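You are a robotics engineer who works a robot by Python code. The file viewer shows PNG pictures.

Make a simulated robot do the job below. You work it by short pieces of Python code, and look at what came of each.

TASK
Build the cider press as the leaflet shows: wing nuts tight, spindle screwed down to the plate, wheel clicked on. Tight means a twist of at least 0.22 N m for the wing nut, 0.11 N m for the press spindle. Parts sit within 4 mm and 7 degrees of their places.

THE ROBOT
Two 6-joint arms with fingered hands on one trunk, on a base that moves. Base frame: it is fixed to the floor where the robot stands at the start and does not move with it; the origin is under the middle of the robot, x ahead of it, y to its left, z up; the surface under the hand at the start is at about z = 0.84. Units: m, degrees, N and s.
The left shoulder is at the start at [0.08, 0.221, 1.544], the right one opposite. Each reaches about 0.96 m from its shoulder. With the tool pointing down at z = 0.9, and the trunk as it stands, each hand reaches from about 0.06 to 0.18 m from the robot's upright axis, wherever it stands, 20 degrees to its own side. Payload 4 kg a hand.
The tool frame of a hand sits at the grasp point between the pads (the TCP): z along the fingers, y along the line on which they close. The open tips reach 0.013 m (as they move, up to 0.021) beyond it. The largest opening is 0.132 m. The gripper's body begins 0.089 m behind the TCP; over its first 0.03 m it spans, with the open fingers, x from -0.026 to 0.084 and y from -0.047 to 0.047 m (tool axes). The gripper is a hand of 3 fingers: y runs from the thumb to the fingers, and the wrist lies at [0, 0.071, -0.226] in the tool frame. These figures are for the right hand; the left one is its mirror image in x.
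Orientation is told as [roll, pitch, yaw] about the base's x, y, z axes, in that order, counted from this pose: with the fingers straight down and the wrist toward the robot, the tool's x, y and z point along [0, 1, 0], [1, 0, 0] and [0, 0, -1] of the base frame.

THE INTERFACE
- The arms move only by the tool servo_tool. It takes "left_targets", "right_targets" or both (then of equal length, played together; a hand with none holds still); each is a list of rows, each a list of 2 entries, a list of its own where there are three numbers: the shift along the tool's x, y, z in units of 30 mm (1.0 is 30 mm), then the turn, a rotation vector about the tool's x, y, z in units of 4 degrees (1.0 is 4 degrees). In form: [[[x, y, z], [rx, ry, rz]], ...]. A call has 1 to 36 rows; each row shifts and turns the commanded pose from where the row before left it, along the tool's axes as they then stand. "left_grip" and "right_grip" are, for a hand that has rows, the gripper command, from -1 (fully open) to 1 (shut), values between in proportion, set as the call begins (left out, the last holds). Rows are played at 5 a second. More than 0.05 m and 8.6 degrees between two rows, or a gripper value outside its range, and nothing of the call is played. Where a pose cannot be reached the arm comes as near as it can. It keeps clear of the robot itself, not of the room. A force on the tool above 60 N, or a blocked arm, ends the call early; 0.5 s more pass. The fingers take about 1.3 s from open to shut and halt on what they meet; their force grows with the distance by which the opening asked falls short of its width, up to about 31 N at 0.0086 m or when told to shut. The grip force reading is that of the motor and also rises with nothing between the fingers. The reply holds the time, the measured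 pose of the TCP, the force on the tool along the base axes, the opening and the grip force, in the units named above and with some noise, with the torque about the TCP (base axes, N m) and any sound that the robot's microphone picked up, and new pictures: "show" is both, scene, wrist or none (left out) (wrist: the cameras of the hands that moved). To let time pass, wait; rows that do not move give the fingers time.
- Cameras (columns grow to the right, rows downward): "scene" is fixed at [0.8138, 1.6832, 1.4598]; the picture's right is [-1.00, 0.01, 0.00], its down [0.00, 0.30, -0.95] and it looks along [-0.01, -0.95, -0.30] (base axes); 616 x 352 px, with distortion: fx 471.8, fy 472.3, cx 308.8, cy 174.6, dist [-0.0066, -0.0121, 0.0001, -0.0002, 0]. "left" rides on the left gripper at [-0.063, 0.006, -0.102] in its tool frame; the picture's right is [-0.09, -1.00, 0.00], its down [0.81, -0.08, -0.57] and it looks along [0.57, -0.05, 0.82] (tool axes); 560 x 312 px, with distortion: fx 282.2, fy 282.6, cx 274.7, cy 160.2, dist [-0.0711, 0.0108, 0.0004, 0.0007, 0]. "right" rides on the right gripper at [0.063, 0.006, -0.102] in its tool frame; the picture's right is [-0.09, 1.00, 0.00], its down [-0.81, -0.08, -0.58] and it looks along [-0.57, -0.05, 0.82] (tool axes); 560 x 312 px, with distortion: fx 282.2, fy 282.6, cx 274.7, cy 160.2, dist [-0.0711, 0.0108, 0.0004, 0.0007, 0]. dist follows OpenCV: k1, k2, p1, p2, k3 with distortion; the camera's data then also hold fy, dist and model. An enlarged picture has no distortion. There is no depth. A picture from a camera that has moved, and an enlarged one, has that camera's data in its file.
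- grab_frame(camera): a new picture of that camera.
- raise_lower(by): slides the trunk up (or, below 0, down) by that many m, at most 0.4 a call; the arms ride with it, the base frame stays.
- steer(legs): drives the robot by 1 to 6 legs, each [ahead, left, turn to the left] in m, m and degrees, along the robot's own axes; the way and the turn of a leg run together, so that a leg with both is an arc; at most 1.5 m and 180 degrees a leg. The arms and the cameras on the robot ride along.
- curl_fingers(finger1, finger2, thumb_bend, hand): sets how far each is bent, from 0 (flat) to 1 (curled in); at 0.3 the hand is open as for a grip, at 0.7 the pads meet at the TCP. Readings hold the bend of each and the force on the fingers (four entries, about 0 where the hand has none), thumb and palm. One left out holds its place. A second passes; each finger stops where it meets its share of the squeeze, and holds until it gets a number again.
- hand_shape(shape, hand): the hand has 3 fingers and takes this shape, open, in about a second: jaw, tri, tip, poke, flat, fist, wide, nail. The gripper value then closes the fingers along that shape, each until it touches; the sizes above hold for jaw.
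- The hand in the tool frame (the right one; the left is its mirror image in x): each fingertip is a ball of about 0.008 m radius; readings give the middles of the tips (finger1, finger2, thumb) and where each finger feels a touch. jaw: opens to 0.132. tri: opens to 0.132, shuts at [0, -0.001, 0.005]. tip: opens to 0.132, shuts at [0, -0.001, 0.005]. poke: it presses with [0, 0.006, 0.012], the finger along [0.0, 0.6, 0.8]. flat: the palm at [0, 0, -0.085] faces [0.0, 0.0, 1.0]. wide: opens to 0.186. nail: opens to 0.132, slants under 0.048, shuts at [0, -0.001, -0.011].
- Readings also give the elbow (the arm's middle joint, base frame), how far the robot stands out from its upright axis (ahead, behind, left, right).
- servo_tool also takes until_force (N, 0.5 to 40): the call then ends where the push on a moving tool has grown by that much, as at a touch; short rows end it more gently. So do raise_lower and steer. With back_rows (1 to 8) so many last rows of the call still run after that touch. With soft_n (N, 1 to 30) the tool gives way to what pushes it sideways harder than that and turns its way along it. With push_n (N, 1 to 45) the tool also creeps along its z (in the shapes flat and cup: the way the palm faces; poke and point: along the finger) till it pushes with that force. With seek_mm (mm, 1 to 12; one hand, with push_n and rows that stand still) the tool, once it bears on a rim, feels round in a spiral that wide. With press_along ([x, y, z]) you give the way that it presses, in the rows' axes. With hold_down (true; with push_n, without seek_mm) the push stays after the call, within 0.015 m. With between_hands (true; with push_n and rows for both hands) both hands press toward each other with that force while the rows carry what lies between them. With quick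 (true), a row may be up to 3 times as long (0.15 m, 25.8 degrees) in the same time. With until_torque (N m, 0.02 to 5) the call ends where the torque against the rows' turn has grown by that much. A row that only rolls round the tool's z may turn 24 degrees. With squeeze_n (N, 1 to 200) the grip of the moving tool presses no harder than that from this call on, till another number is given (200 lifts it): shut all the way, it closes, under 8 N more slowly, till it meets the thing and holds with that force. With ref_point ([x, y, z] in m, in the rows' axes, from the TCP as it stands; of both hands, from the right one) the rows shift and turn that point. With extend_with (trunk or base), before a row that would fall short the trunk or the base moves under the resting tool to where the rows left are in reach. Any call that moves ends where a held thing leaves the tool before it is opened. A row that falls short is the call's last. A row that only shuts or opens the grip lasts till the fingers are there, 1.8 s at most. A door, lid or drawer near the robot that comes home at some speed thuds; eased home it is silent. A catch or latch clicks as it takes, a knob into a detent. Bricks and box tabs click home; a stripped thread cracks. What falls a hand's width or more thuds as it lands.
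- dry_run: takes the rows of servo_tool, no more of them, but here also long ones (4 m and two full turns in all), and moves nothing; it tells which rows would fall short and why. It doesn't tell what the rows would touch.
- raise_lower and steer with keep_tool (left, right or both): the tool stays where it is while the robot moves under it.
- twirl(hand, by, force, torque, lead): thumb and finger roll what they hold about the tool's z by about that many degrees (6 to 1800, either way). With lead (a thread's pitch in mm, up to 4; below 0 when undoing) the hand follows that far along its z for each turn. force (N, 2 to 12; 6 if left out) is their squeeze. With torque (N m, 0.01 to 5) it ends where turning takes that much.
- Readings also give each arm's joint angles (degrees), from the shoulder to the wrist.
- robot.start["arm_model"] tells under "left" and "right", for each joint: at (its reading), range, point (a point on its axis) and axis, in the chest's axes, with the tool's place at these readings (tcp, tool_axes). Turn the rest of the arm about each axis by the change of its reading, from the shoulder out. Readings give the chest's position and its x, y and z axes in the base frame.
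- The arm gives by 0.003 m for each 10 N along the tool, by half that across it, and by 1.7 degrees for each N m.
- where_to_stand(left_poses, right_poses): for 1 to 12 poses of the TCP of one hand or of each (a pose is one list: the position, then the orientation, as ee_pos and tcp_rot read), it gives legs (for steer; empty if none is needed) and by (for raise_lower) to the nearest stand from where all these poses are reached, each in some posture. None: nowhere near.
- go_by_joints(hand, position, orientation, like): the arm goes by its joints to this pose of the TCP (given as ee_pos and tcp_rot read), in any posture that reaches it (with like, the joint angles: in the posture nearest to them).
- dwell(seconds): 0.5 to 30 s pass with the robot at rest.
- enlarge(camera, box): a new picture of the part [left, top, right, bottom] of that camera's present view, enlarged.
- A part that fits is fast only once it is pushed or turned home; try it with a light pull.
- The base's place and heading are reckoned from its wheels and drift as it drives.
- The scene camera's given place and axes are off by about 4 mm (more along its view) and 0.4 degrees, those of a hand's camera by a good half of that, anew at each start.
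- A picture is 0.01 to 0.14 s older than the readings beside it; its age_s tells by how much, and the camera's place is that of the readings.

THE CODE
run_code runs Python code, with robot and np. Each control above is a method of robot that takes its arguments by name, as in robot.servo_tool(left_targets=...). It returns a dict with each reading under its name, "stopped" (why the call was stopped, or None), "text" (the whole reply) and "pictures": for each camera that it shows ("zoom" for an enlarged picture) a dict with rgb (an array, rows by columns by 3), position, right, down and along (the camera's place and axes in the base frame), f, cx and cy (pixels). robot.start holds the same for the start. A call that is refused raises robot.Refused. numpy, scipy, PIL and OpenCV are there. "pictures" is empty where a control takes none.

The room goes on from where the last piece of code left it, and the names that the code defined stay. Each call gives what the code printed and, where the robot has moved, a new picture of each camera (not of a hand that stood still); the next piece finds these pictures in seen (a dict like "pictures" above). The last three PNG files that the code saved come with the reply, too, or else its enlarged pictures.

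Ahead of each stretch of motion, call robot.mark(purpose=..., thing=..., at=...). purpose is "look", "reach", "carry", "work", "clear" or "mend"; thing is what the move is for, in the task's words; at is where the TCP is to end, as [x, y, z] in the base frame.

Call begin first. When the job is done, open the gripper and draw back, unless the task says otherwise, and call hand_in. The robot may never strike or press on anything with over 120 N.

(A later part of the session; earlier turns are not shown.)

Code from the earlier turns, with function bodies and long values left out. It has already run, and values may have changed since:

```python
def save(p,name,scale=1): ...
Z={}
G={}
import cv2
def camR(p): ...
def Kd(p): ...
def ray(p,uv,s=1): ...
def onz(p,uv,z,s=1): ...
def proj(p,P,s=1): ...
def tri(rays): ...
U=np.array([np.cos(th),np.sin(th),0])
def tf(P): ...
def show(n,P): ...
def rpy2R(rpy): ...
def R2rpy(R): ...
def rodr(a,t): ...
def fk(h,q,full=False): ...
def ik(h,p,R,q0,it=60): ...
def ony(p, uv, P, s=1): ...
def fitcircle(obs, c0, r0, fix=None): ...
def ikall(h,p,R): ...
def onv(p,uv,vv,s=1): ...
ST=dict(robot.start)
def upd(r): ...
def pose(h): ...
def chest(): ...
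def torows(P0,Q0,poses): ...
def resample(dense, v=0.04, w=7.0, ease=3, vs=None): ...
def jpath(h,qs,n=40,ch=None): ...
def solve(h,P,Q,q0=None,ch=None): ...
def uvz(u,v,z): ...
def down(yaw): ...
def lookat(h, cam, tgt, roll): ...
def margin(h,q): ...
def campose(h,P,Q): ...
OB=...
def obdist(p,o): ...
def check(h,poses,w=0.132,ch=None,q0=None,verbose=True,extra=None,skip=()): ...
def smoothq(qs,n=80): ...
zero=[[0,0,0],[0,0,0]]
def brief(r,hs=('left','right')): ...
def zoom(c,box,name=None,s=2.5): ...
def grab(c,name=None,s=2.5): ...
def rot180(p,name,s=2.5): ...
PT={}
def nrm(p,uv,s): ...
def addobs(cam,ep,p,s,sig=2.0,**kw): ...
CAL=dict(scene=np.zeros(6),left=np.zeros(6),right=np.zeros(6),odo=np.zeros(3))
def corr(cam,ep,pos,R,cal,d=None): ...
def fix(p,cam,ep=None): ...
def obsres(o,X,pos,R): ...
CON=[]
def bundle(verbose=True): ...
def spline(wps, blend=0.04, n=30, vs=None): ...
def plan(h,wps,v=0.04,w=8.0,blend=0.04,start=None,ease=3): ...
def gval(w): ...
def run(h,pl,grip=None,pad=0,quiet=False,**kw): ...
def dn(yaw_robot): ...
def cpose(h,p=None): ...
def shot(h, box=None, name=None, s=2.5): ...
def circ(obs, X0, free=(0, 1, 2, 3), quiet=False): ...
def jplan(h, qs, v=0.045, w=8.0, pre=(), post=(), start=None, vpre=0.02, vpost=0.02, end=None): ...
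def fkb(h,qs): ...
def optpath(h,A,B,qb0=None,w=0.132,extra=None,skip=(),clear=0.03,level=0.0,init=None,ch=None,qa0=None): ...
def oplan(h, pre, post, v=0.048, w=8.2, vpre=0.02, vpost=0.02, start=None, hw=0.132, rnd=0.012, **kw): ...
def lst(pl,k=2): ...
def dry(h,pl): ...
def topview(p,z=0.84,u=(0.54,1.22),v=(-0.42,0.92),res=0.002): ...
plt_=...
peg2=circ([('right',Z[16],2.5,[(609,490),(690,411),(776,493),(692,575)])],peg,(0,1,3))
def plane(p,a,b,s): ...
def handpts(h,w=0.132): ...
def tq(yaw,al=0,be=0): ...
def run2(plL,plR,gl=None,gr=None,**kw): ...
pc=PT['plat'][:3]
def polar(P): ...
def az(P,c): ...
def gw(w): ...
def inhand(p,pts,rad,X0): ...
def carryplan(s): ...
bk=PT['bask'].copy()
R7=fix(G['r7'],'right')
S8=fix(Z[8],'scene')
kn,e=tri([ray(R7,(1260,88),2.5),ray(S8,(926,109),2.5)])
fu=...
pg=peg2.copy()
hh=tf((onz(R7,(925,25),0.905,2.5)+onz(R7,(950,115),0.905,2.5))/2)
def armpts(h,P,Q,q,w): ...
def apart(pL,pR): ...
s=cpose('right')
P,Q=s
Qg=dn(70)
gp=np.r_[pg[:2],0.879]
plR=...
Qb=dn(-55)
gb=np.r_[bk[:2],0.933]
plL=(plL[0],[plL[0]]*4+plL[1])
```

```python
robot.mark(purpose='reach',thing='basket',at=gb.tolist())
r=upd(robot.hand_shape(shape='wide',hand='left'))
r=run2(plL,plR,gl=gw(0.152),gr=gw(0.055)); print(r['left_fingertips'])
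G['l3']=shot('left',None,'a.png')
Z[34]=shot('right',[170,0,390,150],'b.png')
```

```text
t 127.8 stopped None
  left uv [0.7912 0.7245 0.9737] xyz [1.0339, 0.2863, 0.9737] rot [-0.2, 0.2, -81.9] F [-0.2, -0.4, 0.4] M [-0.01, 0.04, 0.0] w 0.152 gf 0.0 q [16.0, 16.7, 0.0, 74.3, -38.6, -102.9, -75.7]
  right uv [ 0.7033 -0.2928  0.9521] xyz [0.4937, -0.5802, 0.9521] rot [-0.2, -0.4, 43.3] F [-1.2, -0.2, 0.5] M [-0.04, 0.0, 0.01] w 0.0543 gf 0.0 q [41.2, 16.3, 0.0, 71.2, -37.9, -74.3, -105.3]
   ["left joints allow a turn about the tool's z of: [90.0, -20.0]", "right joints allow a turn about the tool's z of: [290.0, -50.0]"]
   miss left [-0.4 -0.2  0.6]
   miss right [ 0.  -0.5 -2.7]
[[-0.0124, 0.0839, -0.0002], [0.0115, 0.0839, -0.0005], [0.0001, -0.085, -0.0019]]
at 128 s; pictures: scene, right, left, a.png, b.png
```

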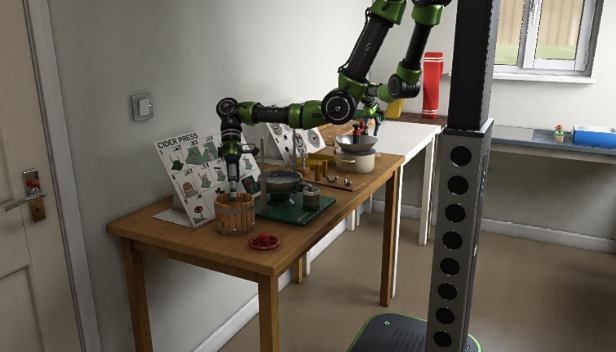

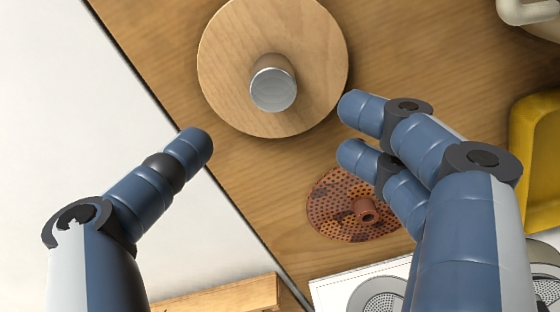

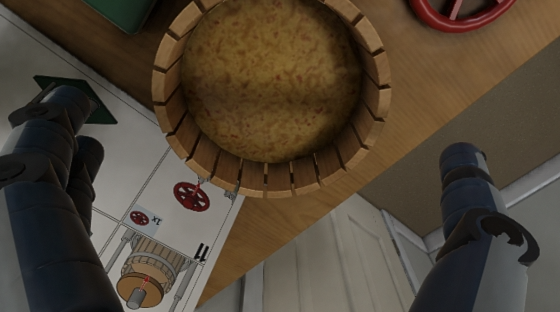

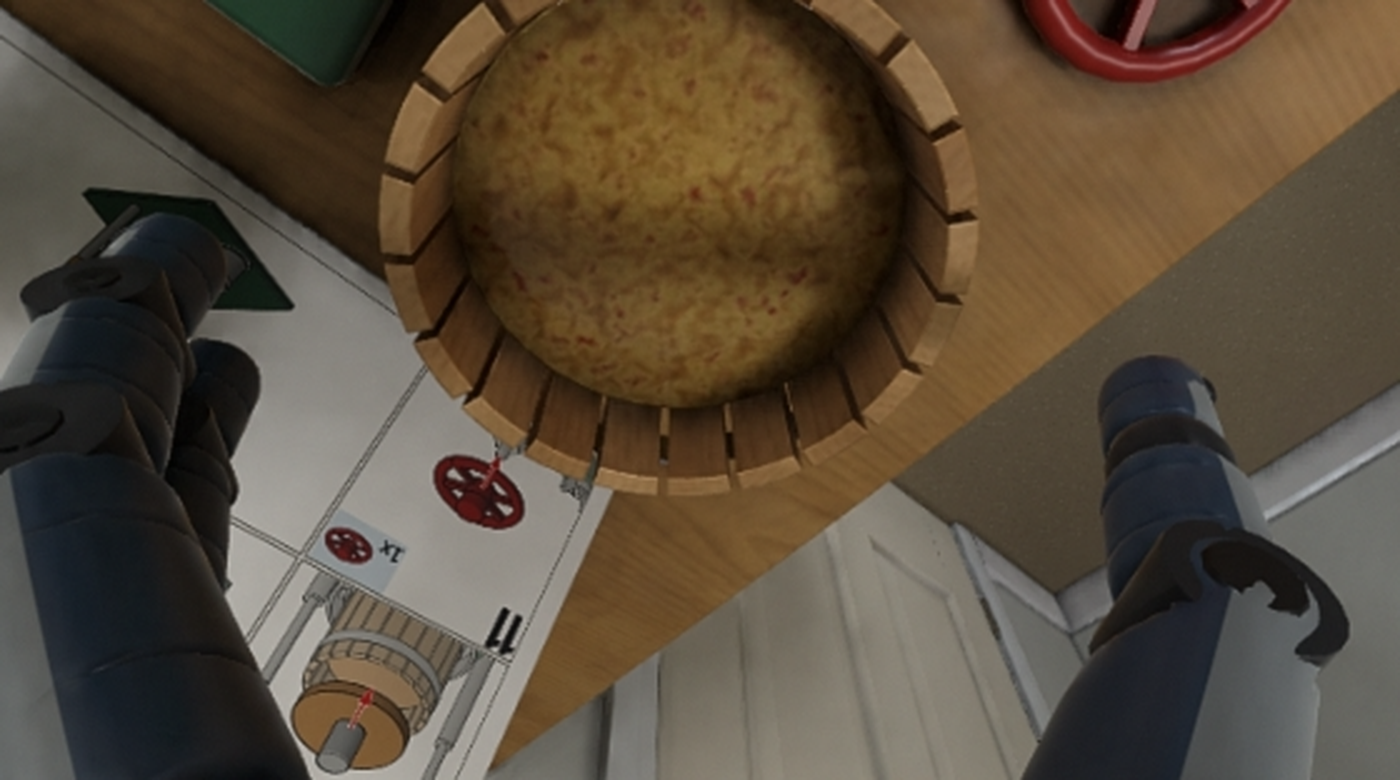

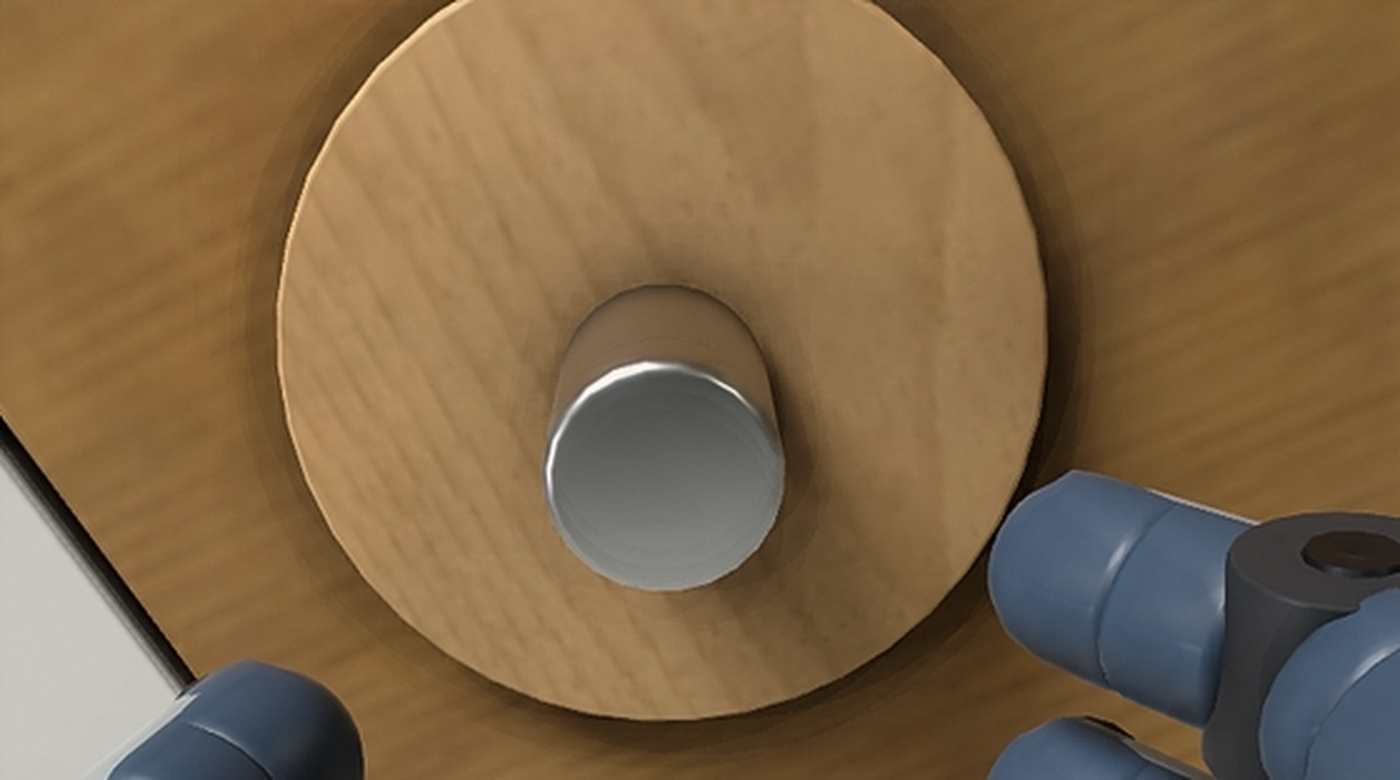

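```python
addobs('left',1,G['l3'],2.5,bask=[(379,215),(979,245),(690,496),(440,372),(930,362),(445,45),(925,65),(555,472),(830,452)])
PT['plate']=plt_.copy(); PT['peg']=peg2.copy()
addobs('right',1,Z[16],2.5,plate=[(413,405),(690,127),(975,410),(695,694),(495,205),(895,215),(895,612),(497,610)],peg=[(609,490),(690,411),(776,493),(692,575)])
addobs('right',1,Z[34],2.5,plate=[(277,330),(1048,330),(670,720),(385,607),(935,607),(385,60),(945,60)],peg=[(544,472),(660,361),(786,472),(666,592)])
CON.append(lambda X:(X['plate'][:2]-X['peg'][:2])/0.0002)
bundle(False)
for n in('bask','plate','peg'): print(n,PT[n],tf(PT[n][:3]))
for k in CAL: print(k,(CAL[k]*1000).round(1))
bk=PT['bask'].copy(); gb=np.r_[bk[:2],bk[2]-0.0065]+Qb[:,1]*0.0005
pl=plan('left',[(gb,Qb)],v=0.014)
r=run('left',pl,until_force=5)
if not r['stopped']:
    r=upd(robot.servo_tool(left_targets=[zero],left_grip=1.0,squeeze_n=20)); brief(r,('left',)); print(r['left_fingertips'],r['left_finger forces'])
G['l4']=shot('left',None,'a.png')
Z[35]=zoom('scene',[195,170,285,225],'b.png')
```

```text
bask [1.0349 0.286  0.9391 0.0625] [0.7923 0.7247 0.9391]
plate [ 0.4937 -0.5799  0.8522  0.0543] [ 0.7032 -0.2926  0.8522]
peg [ 0.4938 -0.5798  0.8865  0.0148] [ 0.7032 -0.2925  0.8865]
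scene [-0.8  1.7  0.6 -2.4  1.3 -1.9]
left [ 1.5 -0.1 -1.4 -2.9  0.4  3.1]
right [ 0.8 -1.2  0.2 -0.4 -0.8 -1.6]
odo [-4.5 -3.2 -0.9]
t 130.0 stopped None
  left uv [0.7936 0.7246 0.9315] xyz [1.0361, 0.2853, 0.9315] rot [0.4, -0.3, -81.9] F [0.8, -0.7, -0.7] M [-0.03, -0.01, 0.01] w 0.152 gf 0.1 q [16.1, 18.0, 0.0, 65.4, -37.4, -96.5, -70.8]
   ["left joints allow a turn about the tool's z of: [90.0, -60.0]"]
   cam-pose [1.0358 0.2848 0.9317] miss mm [ 0.8 -0.7 -0.9] deg [-0.32 -0.39  0.11]
t 131.8 stopped None
  left uv [0.7935 0.7249 0.9318] xyz [1.0361, 0.2857, 0.9318] rot [0.4, -0.3, -81.9] F [0.3, 1.5, 1.2] M [0.04, 0.0, -0.09] w 0.1227 gf 20.1 q [16.1, 18.0, 0.0, 65.5, -37.5, -96.5, -70.8]
   ["left joints allow a turn about the tool's z of: [90.0, -60.0]"]
[[-0.0124, 0.0673, 0.0057], [0.0119, 0.0664, 0.0061], [-0.0004, -0.0714, 0.0039]] [7.5, 6.4, 0.0, 0.0, 15.7, 0.1]
at 132 s; pictures: scene, left, a.png, b.png
```

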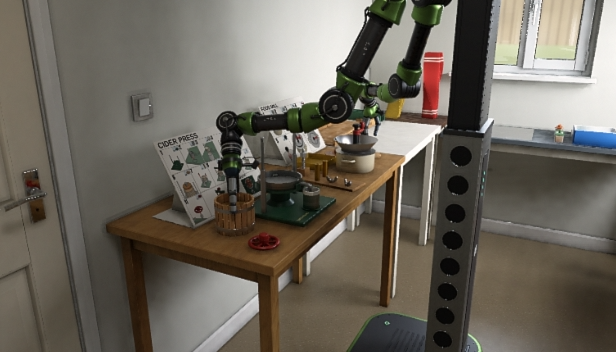

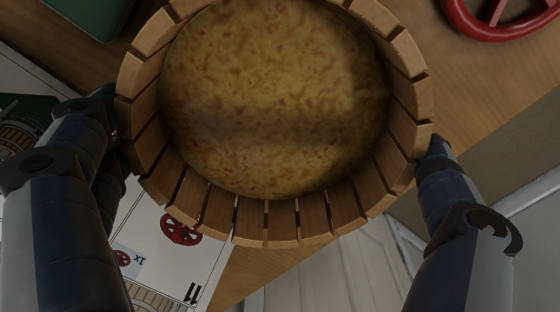

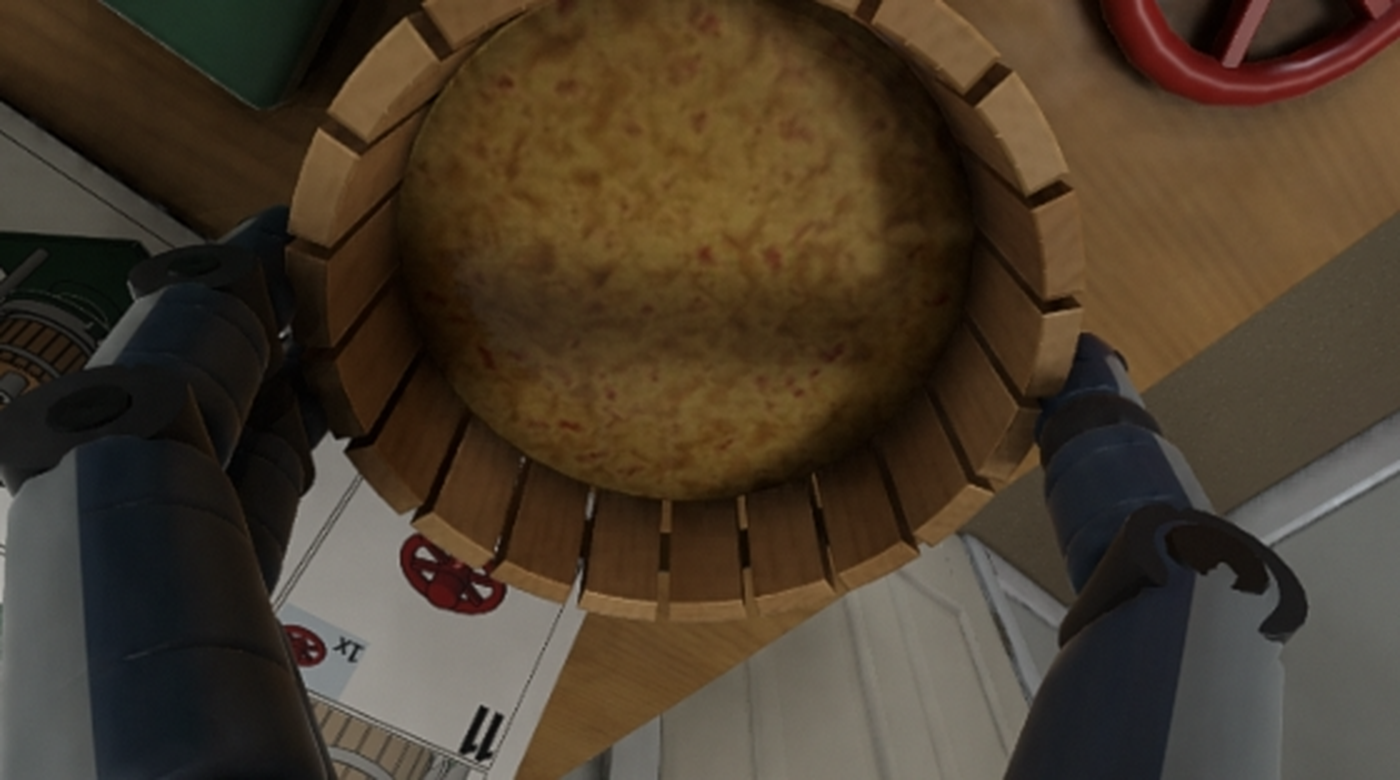

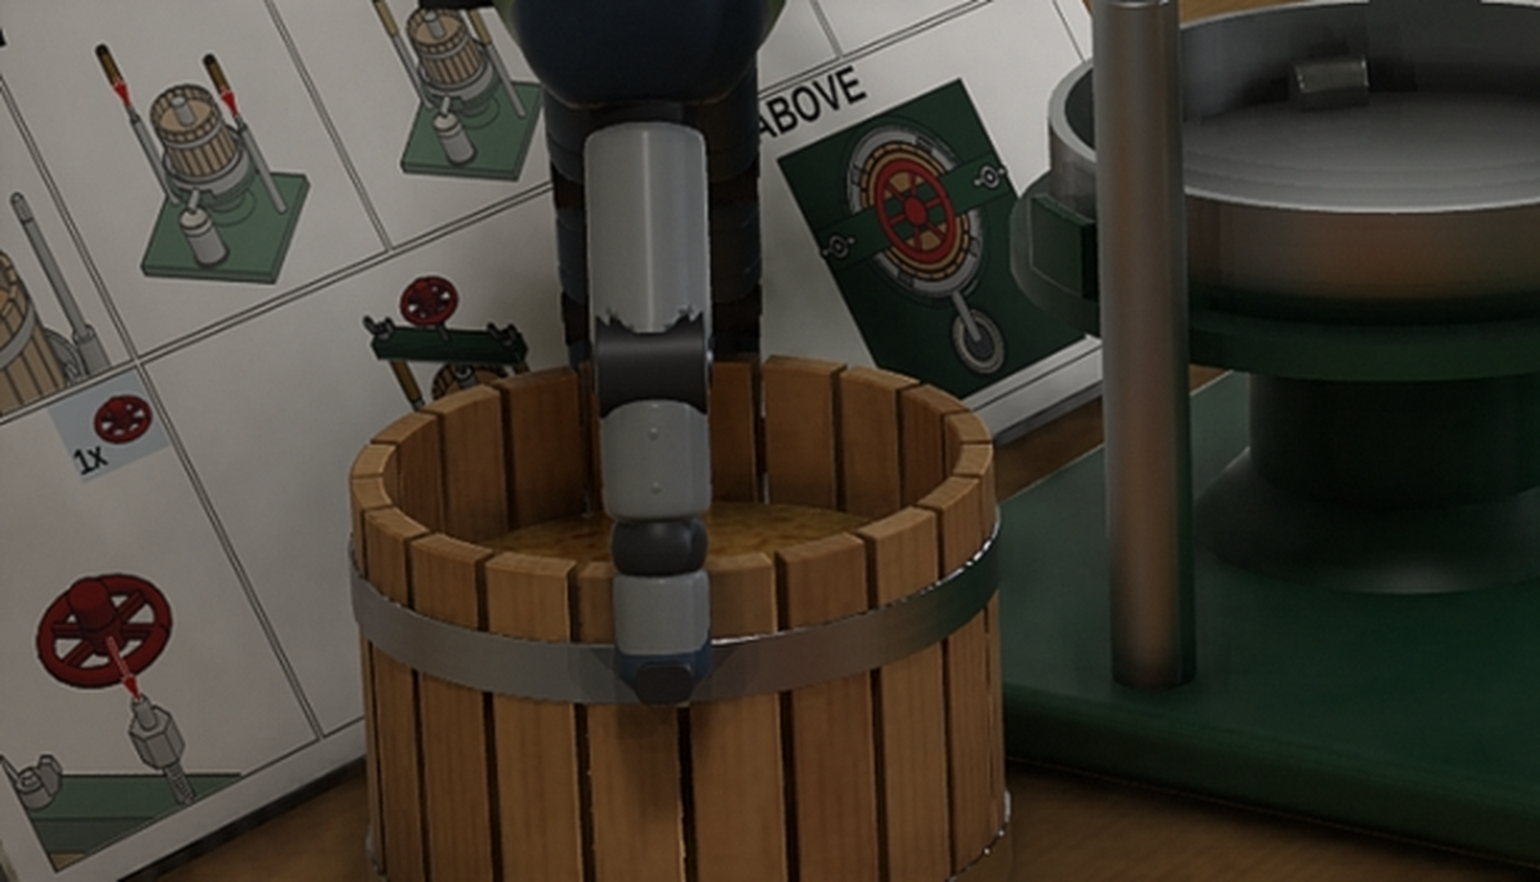

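```python
s=cpose('left');P,Q=s
robot.mark(purpose='carry',thing='basket',at=[float(pc[0]),float(pc[1]),1.027])
pl=plan('left',[(P+[0,0,0.01],Q)],v=0.008)
r=run('left',pl,pad=2); print(r['left_fingertips'],r['left_finger forces'])
a=grab('left')
r=upd(robot.dwell(seconds=1.5)); brief(r,('left',)); print(r['left_fingertips'],r['left_finger forces'])
G['l5']=shot('left',None,'a.png')
def flow(a,b,box):
    A=cv2.cvtColor(a['rgb'].astype('uint8'),cv2.COLOR_RGB2GRAY);B=cv2.cvtColor(b['rgb'].astype('uint8'),cv2.COLOR_RGB2GRAY)
    m=np.zeros_like(A); m[box[1]:box[3],box[0]:box[2]]=255
    p0=cv2.goodFeaturesToTrack(A,80,0.02,5,mask=m); p1,st_,_=cv2.calcOpticalFlowPyrLK(A,B,p0,None)
    M,_=cv2.estimateAffinePartial2D(p0[st_==1],p1[st_==1],ransacReprojThreshold=1.0); c=np.array([(box[0]+box[2])/2,(box[1]+box[3])/2])
    return 'scale %.4f rot %.2f shift px %s'%(np.hypot(M[0,0],M[0,1]),np.degrees(np.arctan2(M[1,0],M[0,0])),(M@np.r_[c,1]-c).round(2))
print(flow(G['l4'],a,(150,20,400,220))); print(flow(a,G['l5'],(150,20,400,220)))
```

```text
t 134.1 stopped None
  left uv [0.7939 0.7248 0.9424] xyz [1.0364, 0.2854, 0.9424] rot [0.4, -0.2, -82.0] F [-0.6, 0.0, -7.7] M [0.02, 0.02, 0.01] w 0.1223 gf 19.6 q [16.0, 17.5, 0.0, 68.0, -37.7, -98.2, -72.0]
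   ["left joints allow a turn about the tool's z of: [90.0, -40.0]"]
   cam-pose [1.0356 0.2845 0.9422] miss mm [-0.3 -0.8  0.3] deg [ 0.16  0.06 -0.15]
[[-0.0124, 0.0673, 0.0057], [0.0119, 0.0664, 0.0061], [0.0003, -0.0703, 0.0051]] [11.9, 10.8, 0.0, 0.1, 21.7, 0.1]
t 135.6 stopped None
  left uv [0.7937 0.7247 0.9423] xyz [1.0362, 0.2854, 0.9423] rot [0.4, -0.2, -82.0] F [-0.4, 0.1, -8.2] M [0.04, -0.02, -0.02] w 0.1223 gf 20.1 q [16.0, 17.5, 0.0, 68.0, -37.7, -98.2, -72.0]
[[-0.0124, 0.0673, 0.0057], [0.0119, 0.0664, 0.0061], [0.0003, -0.0703, 0.0051]] [11.9, 10.8, 0.0, 0.0, 21.6, 0.0]
scale 0.9965 rot -0.26 shift px [-1.34 -1.02]
scale 0.9998 rot -0.02 shift px [ 0.   -0.06]
at 136 s; pictures: scene, left, a.png
```

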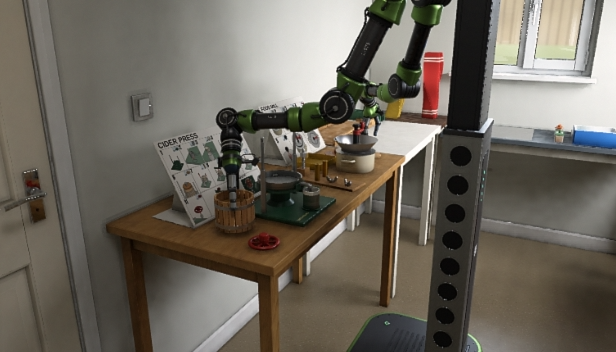

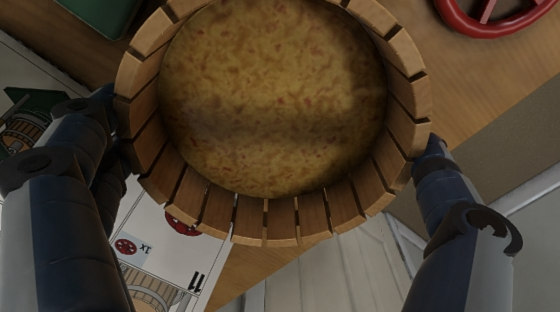

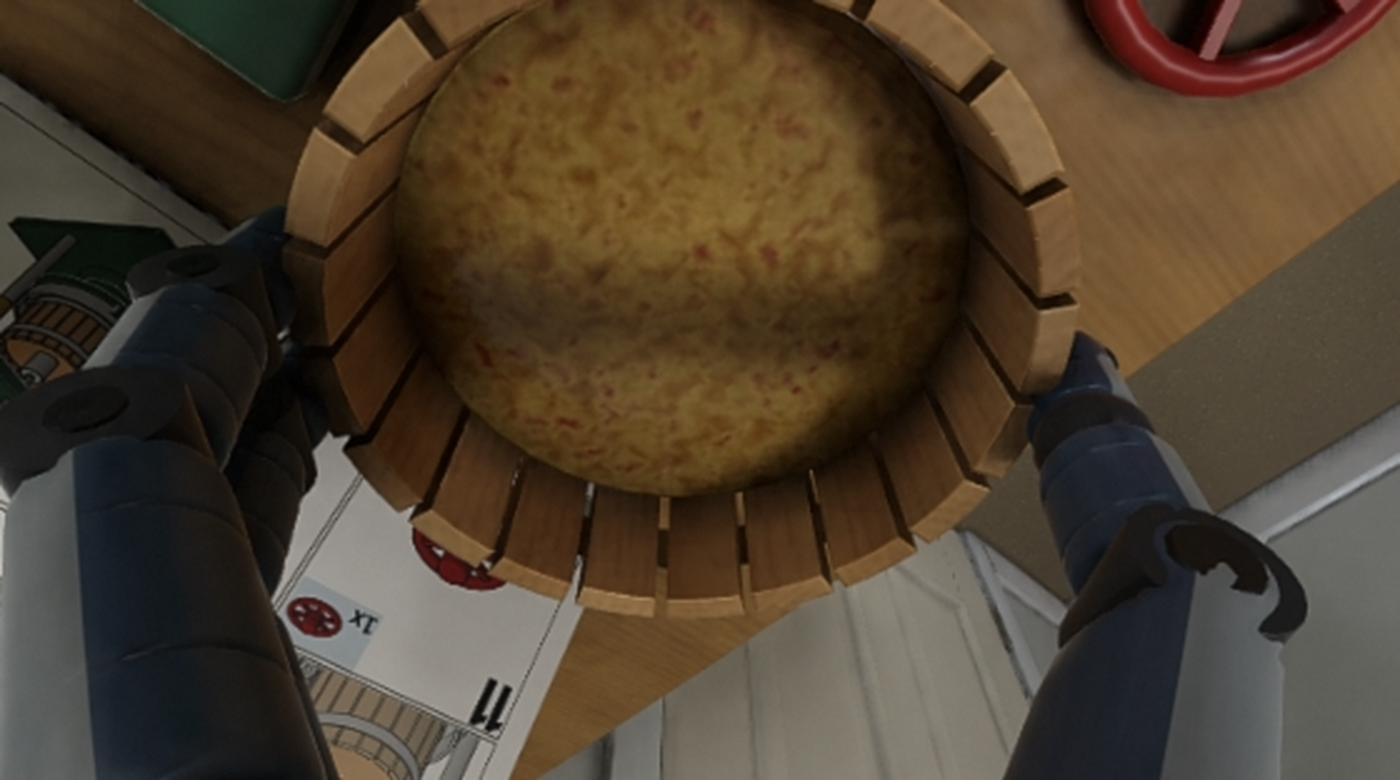

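```python
b1=circ([('left',G['l5'],2.5,[(283,270),(1080,250),(690,617),(385,487),(950,520),(365,55),(1020,92),(540,587),(870,570)])],bk,(0,1,2))
s=cpose('left');P,Q=s; oB=Q.T@(b1[:3]-P); print(oB)
exB=np.array([np.r_[oB+[0.052*np.cos(a),0.052*np.sin(a),z],0.012] for a in np.radians(np.arange(0,360,15)) for z in (0.012,0.05,0.087)])
ts=PT['trayS'].copy(); Qe=dn(-130)
hovB=np.r_[ts[:2],0.955+0.099]-Qe@oB
wp=[(uvz(0.80,0.725,1.0),dn(-62)),(uvz(0.83,0.705,1.06),dn(-80)),(uvz(0.856,0.645,1.078),dn(-100)),(uvz(0.853,0.565,1.078),dn(-117)),(uvz(0.79,0.505,1.075),dn(-128)),(hovB+[0,0,0.018],Qe),(hovB,Qe)]
pl=plan('left',wp,v=[0.025,0.025,0.025,0.025,0.025,0.02,0.01],w=6,blend=[0.03,0.03,0.03,0.03,0.03,0.01],ease=4)
q=check('left',pl[1],w=0.123,extra=exB,skip=['basket']); ok=dry('left',pl); lst(pl,3)
```

```text
fit [1.0334 0.2844 0.9485 0.0625] uv [0.7917 0.7225] rms px 3.3
[-0.002  -0.0001 -0.0064]
left 22 rows; ik err 0.0001 margin 14 jump 6 q [ -14.   -3.    0.  110.  -35.  -88. -121.] [('plat', (-0.003, 21)), ('table', (0.015, 0)), ('spout', (0.019, 21)), ('postL', (0.025, 14)), ('base', (0.029, 0))]
dry: ['every row is in reach']
    [0.794 0.724 0.948] [  0.  -0. -56.]
    [0.803 0.722 1.001] [  0.  -0. -64.]
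    [0.83  0.7   1.056] [  0.   0. -80.]
    [0.852 0.65  1.075] [  0.   0. -98.]
    [0.852 0.58  1.078] [   0.    0. -114.]
    [0.809 0.523 1.076] [   0.    0. -125.]
    [0.757 0.501 1.063] [   0.    0. -130.]
    [0.755 0.501 1.048] [   0.    0. -130.]
    [0.755 0.501 1.048] [   0.    0. -130.]
at 136 s; pictures: scene
```

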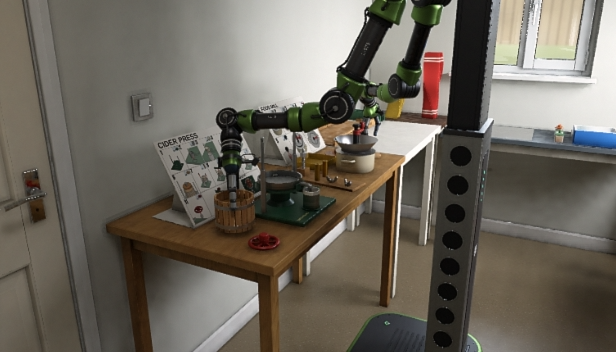

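```python
r=run('left',pl,grip=1.0,squeeze_n=24); print(r['left_fingertips'],r['left_finger forces'])
G['l6']=shot('left',None,'a.png'); print(flow(G['l5'],G['l6'],(150,20,400,220)))
Z[36]=zoom('scene',[240,140,330,200],'b.png')
```

```text
t 140.2 stopped None
  left uv [0.7564 0.5004 1.0477] xyz [0.9011, 0.1025, 1.0477] rot [-0.3, -0.1, -157.0] F [0.6, 0.4, -8.3] M [-0.05, -0.02, -0.01] w 0.1208 gf 24.1 q [-13.7, -2.6, 0.0, 110.8, -35.2, -88.4, -121.6]
   ["left joints allow a turn about the tool's z of: [40.0, -40.0]"]
   cam-pose [0.9013 0.1027 1.0478] miss mm [ 0.9 -0.4  0.2] deg [ 0.25  0.22 -0.03]
[[-0.0124, 0.0673, 0.0057], [0.0119, 0.0664, 0.0061], [0.0001, -0.0683, 0.0038]] [14.3, 13.5, 0.0, 0.1, 26.6, 0.1]
scale 0.9996 rot -0.44 shift px [-0.23  0.21]
at 140 s; pictures: scene, left, a.png, b.png
```

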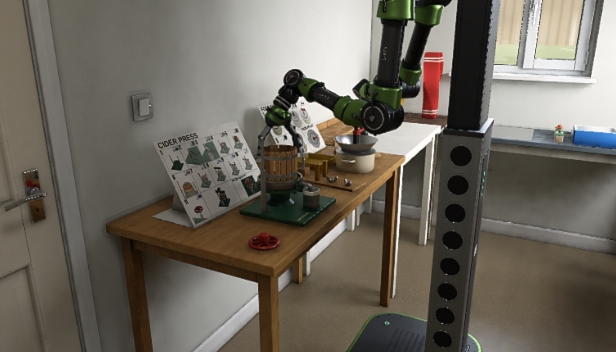

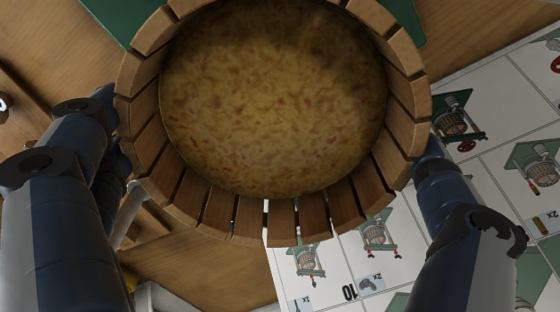

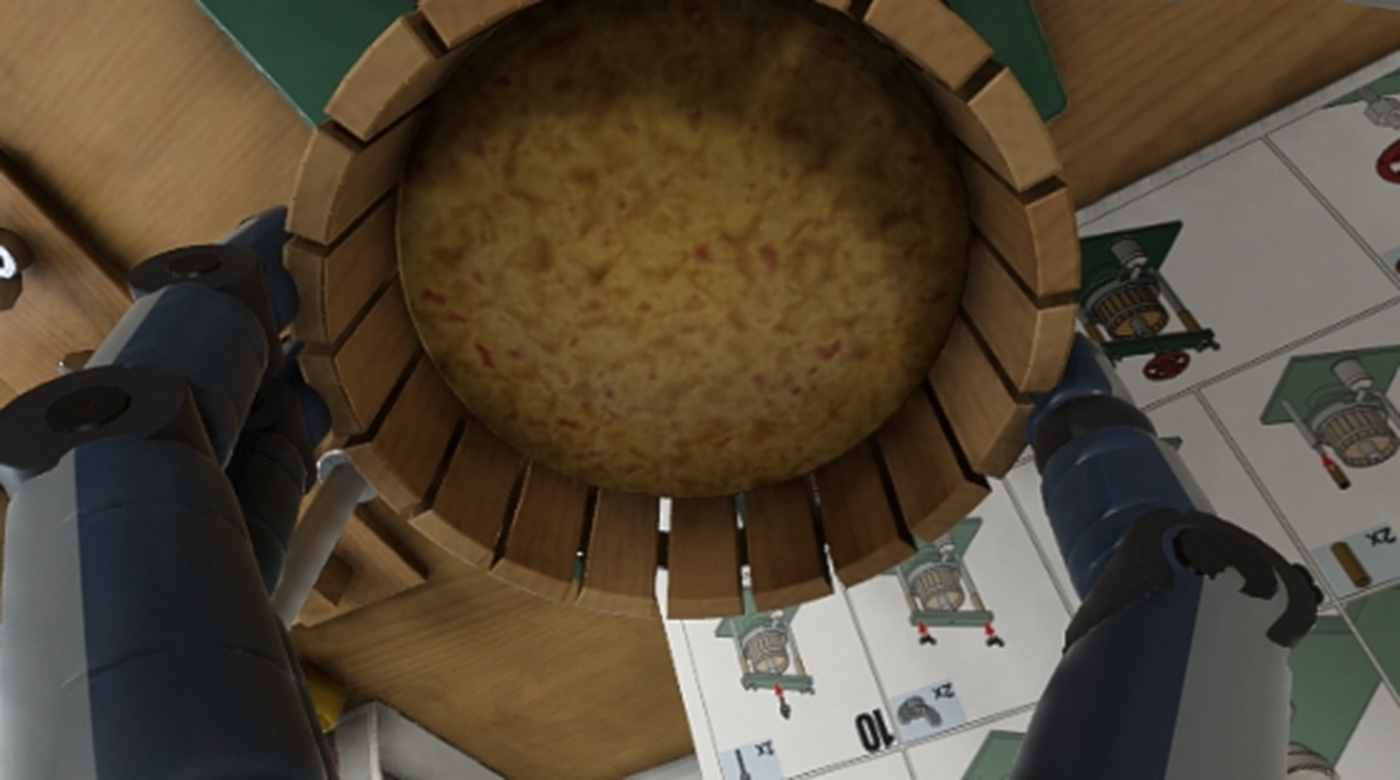

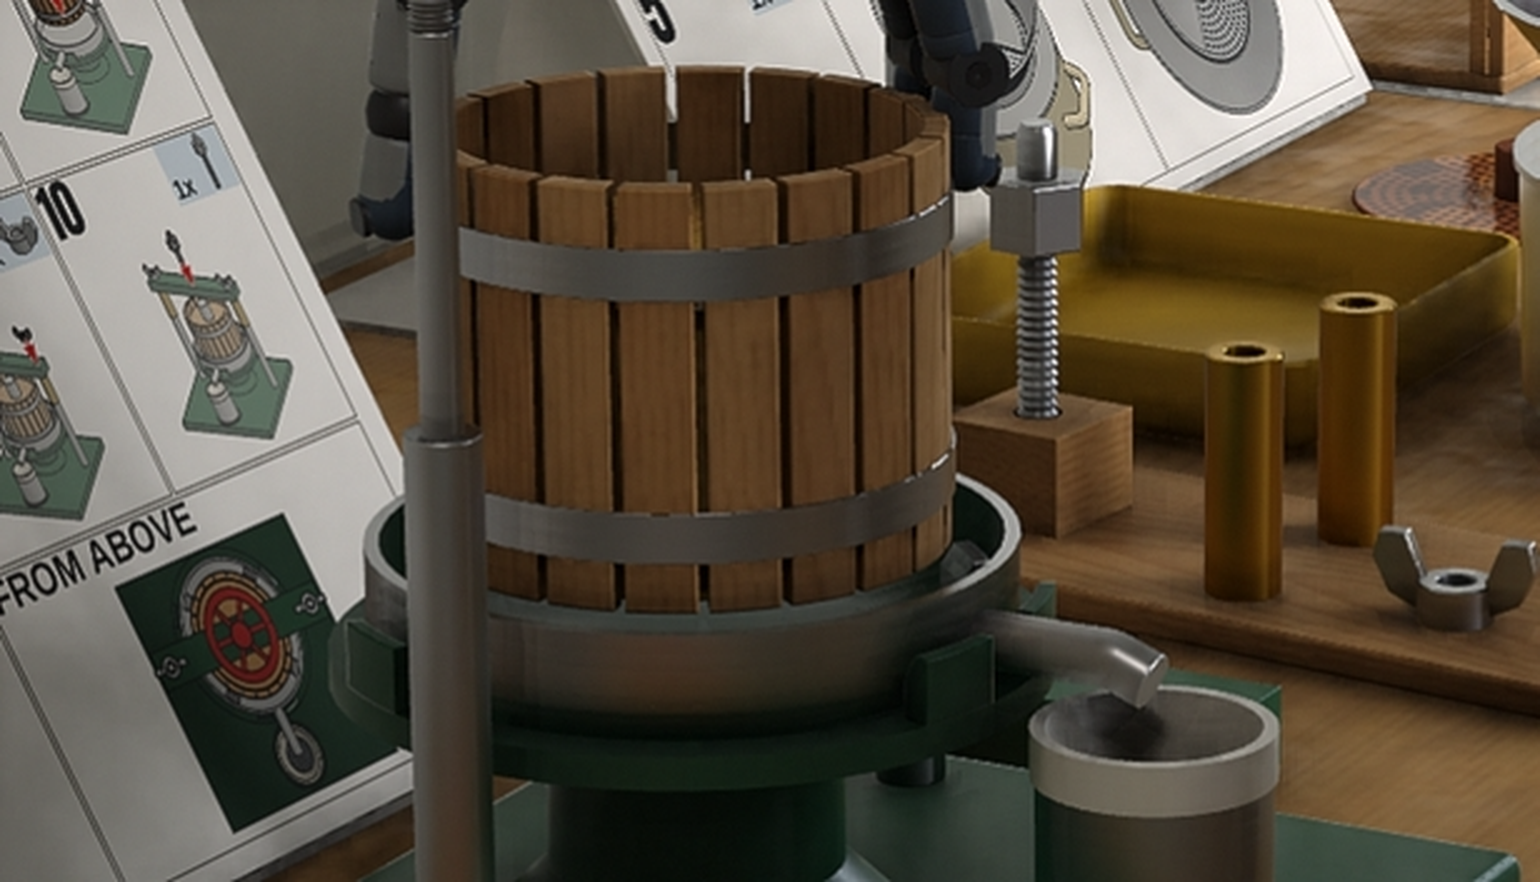

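```python
b2=circ([('left',G['l6'],2.5,[(283,270),(1080,250),(690,619),(385,487),(950,522),(365,55),(1020,92),(540,588),(870,571)]),('scene',Z[36],2.5,[(950,128),(710,66),(640,69),(780,68),(655,193),(740,191)])],np.r_[ts[:2],1.054,.0625],(0,1,2))
b3=circ([('scene',Z[36],2.5,[(953,545),(660,613),(740,610),(820,600),(575,607)])],np.r_[b2[:2],b2[2]-0.099,.0625],(0,2))
t4=circ([('scene',Z[36],2.5,[(363,545),(1022,525),(700,632)])],ts,(0,2))
print('postR in left cam',proj(fix(G['l6'],'left'),PT['shR'],2.5))
d=np.array([t4[0]-b3[0],ts[1]-b2[1],0]); print(d*1000)
s=cpose('left');P,Q=s
ps=[(P+d*0.7+[0,0,-0.002],Q),(P+d+[0,0,-0.005],Q)]+[(P+d+[0,0,-0.005-0.003*i],Q) for i in range(1,10)]
if np.linalg.norm(d)<0.005:
    r=run('left',(s,ps),until_force=9)
Z[37]=zoom('scene',[240,140,330,200],'b.png')
```

```text
fit [0.9007 0.1047 1.0545 0.0625] uv [0.755  0.5022] rms px 3.7
fit [0.8994 0.1047 0.9562 0.0625] uv [0.7538 0.5016] rms px 0.8
fit [0.8999 0.1049 0.9569 0.0782] uv [0.7542 0.502 ] rms px 0.4
postR in left cam [353.0007 468.5568]
[0.5043 0.2352 0.    ]
t 142.9 stopped stopped in row 11 (left hand): the force on the tool changed by as much as was asked; the commanded pose now lies on the row's line, as far along as the tool got
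  left uv [0.7564 0.5003 1.0269] xyz [0.9011, 0.1024, 1.0269] rot [-0.3, -0.3, -157.0] F [-0.8, 0.3, -4.2] M [-0.05, 0.11, -0.01] w 0.1209 gf 23.7 q [-13.6, -3.1, 0.0, 107.7, -35.1, -85.6, -119.6]
   ["left joints allow a turn about the tool's z of: [40.0, -50.0]", "stopped in row 11 (left hand): the force on the tool changed by as much as was asked; the commanded pose now lies on the row's line, as far along as the tool got"]
   cam-pose [0.9006 0.1026 1.0269] miss mm [-1.2 -0.3 11.1] deg [-0.13  0.19  0.  ]
at 143 s; pictures: scene, left, b.png
```

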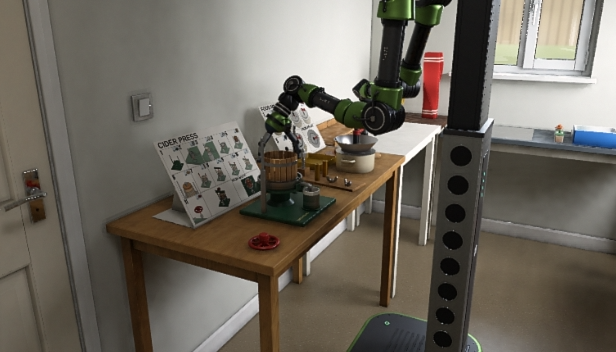

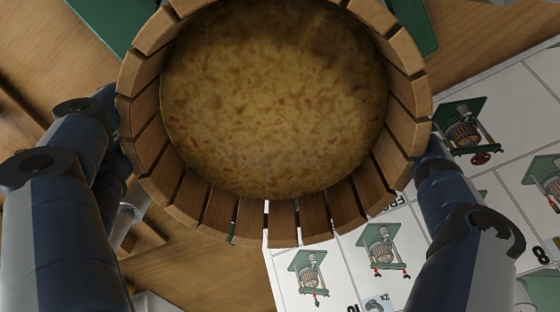

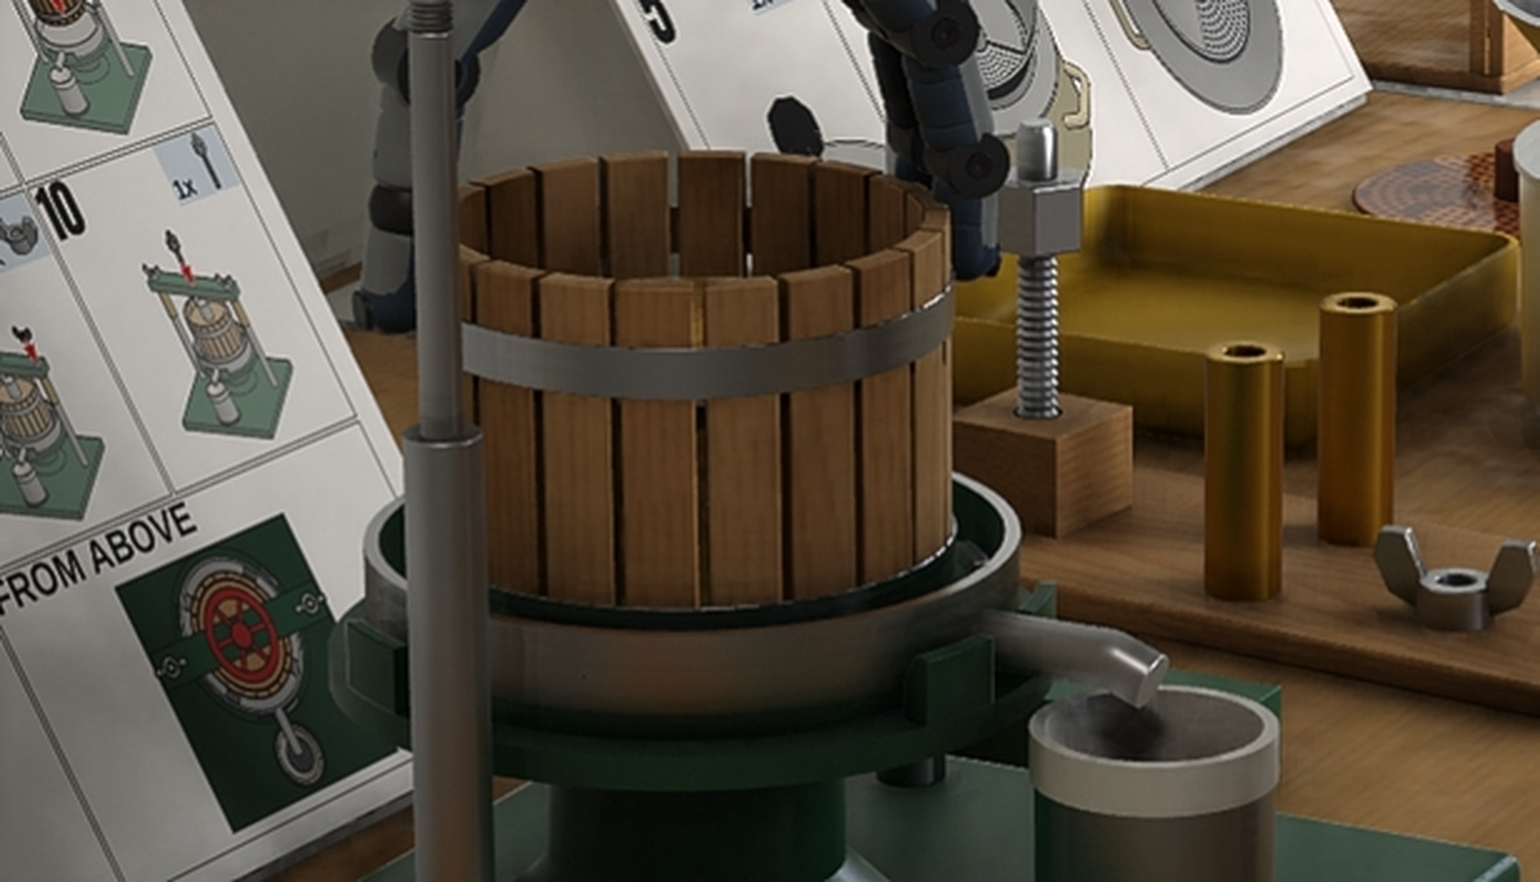

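```python
s=cpose('left');P,Q=s
robot.mark(purpose='clear',thing='basket',at=uvz(0.70,1.13,1.25).tolist())
r=run('left',(s,[(P-[0,0,0.001],Q)]*3),grip=gw(0.142))
OB['basket']=('cyl',0.7542,0.502,0.064,1.034)
s=cpose('left');P,Q=s
plL=oplan('left',[(P+[0,0,0.03],Q)],[(uvz(0.70,1.13,1.25),dn(-82))],hw=0.142,qb0=[55,50,0,60,-25,-80,-140],clear=0.035,init=[0,0,0.08],skip=['mill','crank','hub','handle','plate','peg','leaf2','slA','slB','spindle'])
q=check('left',plL[1],w=0.142); lst(plL,3); ok=dry('left',plL)
pg=PT['peg'].copy(); gp=np.r_[pg[:2],0.8785]+Qg[:,1]*0.0008
plR=plan('right',[(gp+[0,0,0.03],Qg),(gp,Qg)],v=[0.02,0.012],blend=0.01); check('right',plR[1],w=0.055)
```

```text
t 145.2 stopped None
  left uv [0.7554 0.5015 1.0249] xyz [0.9007, 0.1039, 1.0249] rot [-0.3, -0.1, -157.0] F [-0.9, 0.5, -0.3] M [0.01, 0.0, 0.01] w 0.1437 gf 0.1 q [-13.6, -3.3, 0.0, 107.5, -35.3, -85.1, -119.4]
   ["left joints allow a turn about the tool's z of: [40.0, -50.0]"]
   cam-pose [0.901  0.1036 1.0249] miss mm [ 0.4  1.  -1. ] deg [ 0.14 -0.2   0.02]
left 18 rows; ik err 0.0001 margin 17 jump 9 q [  56.   49.    0.   66.  -25.  -84. -143.] [('basket', (0.006, 0)), ('postL', (0.034, 6)), ('postR', (0.035, 0)), ('plat', (0.059, 0)), ('spout', (0.079, 0))]
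    [0.756 0.501 1.032] [  -0.   -0. -130.]
    [0.764 0.538 1.084] [  -1.   -0. -129.]
    [0.741 0.665 1.145] [  -1.   -1. -119.]
    [0.723 0.803 1.179] [  -1.   -1. -108.]
    [0.714 0.944 1.209] [ -1.  -1. -97.]
    [0.704 1.083 1.24 ] [ -0.  -0. -86.]
    [0.7  1.13 1.25] [  0.   0. -82.]
dry: ['every row is in reach']
right 7 rows; ik err 0.0002 margin 42 jump 4 q [ 41.  21.   0.  51. -42. -63. -94.] [('peg', (0.01, 4)), ('plate', (0.011, 6)), ('table', (0.024, 6)), ('crank', (0.047, 6)), ('handle', (0.047, 6))]
at 145 s; pictures: scene, left
```

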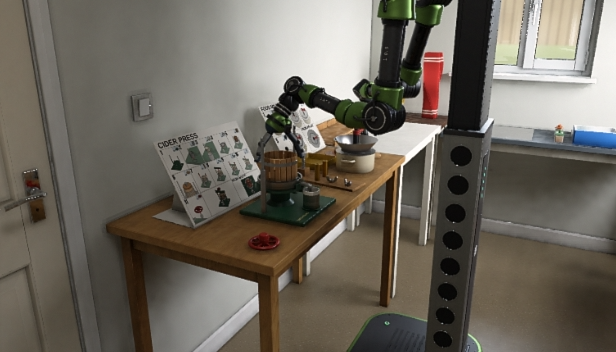

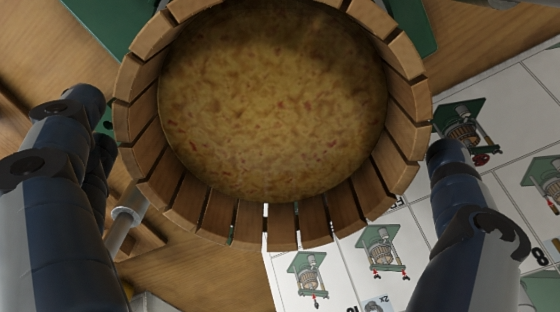

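```python
keep=OB['postL']; OB['postL']=('cyl',0.7553,0.6086,0.04,1.12)
plL=oplan('left',[(P+[0,0,0.06],Q)],[(uvz(0.70,1.13,1.25),dn(-82))],hw=0.142,qb0=[55,50,0,60,-25,-80,-140],clear=0.03,init=[0,0,0.1],vpre=0.03,skip=['mill','crank','hub','handle','plate','peg','leaf2','slA','slB','spindle'])
OB['postL']=keep
q=check('left',plL[1],w=0.142); lst(plL,2); ok=dry('left',plL)
if ok:
    robot.mark(purpose='reach',thing='press plate',at=gp.tolist())
    r=run2(plL,plR)
Z[38]=shot('right',[170,60,390,240],'a.png')
Z[39]=zoom('scene',[240,140,330,200],'b.png')
```

```text
left 19 rows; ik err 0.0001 margin 14 jump 9 q [  56.   49.    0.   66.  -25.  -84. -143.] [('basket', (0.006, 0)), ('postR', (0.035, 0)), ('postL', (0.043, 6)), ('plat', (0.062, 0)), ('spout', (0.081, 0))]
    [0.756 0.501 1.034] [  -0.   -0. -130.]
    [0.756 0.501 1.082] [  -0.   -0. -130.]
    [0.787 0.557 1.129] [  -1.   -1. -128.]
    [0.779 0.641 1.164] [  -1.   -2. -120.]
    [0.764 0.729 1.183] [  -1.   -2. -113.]
    [0.751 0.818 1.198] [  -1.   -1. -106.]
    [0.737 0.908 1.212] [ -1.  -1. -99.]
    [0.722 0.996 1.228] [ -1.  -1. -92.]
    [0.708 1.086 1.242] [ -0.  -0. -85.]
    [0.7  1.13 1.25] [  0.   0. -82.]
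    [0.7  1.13 1.25] [  0.   0. -82.]
dry: ['every row is in reach']
t 150.2 stopped None
  left uv [0.7005 1.1302 1.2481] xyz [1.1373, 0.689, 1.2481] rot [0.2, -0.3, -108.9] F [-0.7, -0.4, 0.7] M [-0.01, -0.01, -0.02] w 0.1437 gf 0.0 q [57.0, 48.6, 0.0, 67.1, -24.8, -84.1, -143.3]
  right uv [ 0.7043 -0.2922  0.8789] xyz [0.4949, -0.5801, 0.8789] rot [0.0, 0.2, 43.2] F [0.0, 0.0, 0.3] M [0.02, 0.0, 0.01] w 0.0543 gf 0.1 q [40.9, 20.8, 0.0, 51.7, -42.4, -63.0, -94.5]
   ["left joints allow a turn about the tool's z of: [30.0, -70.0]", "right joints allow a turn about the tool's z of: [40.0, -50.0]"]
   miss left [ 0.8  0.  -2.2]
   miss right [-0.4 -0.3  0.1]
at 150 s; pictures: scene, right, left, a.png, b.png
```

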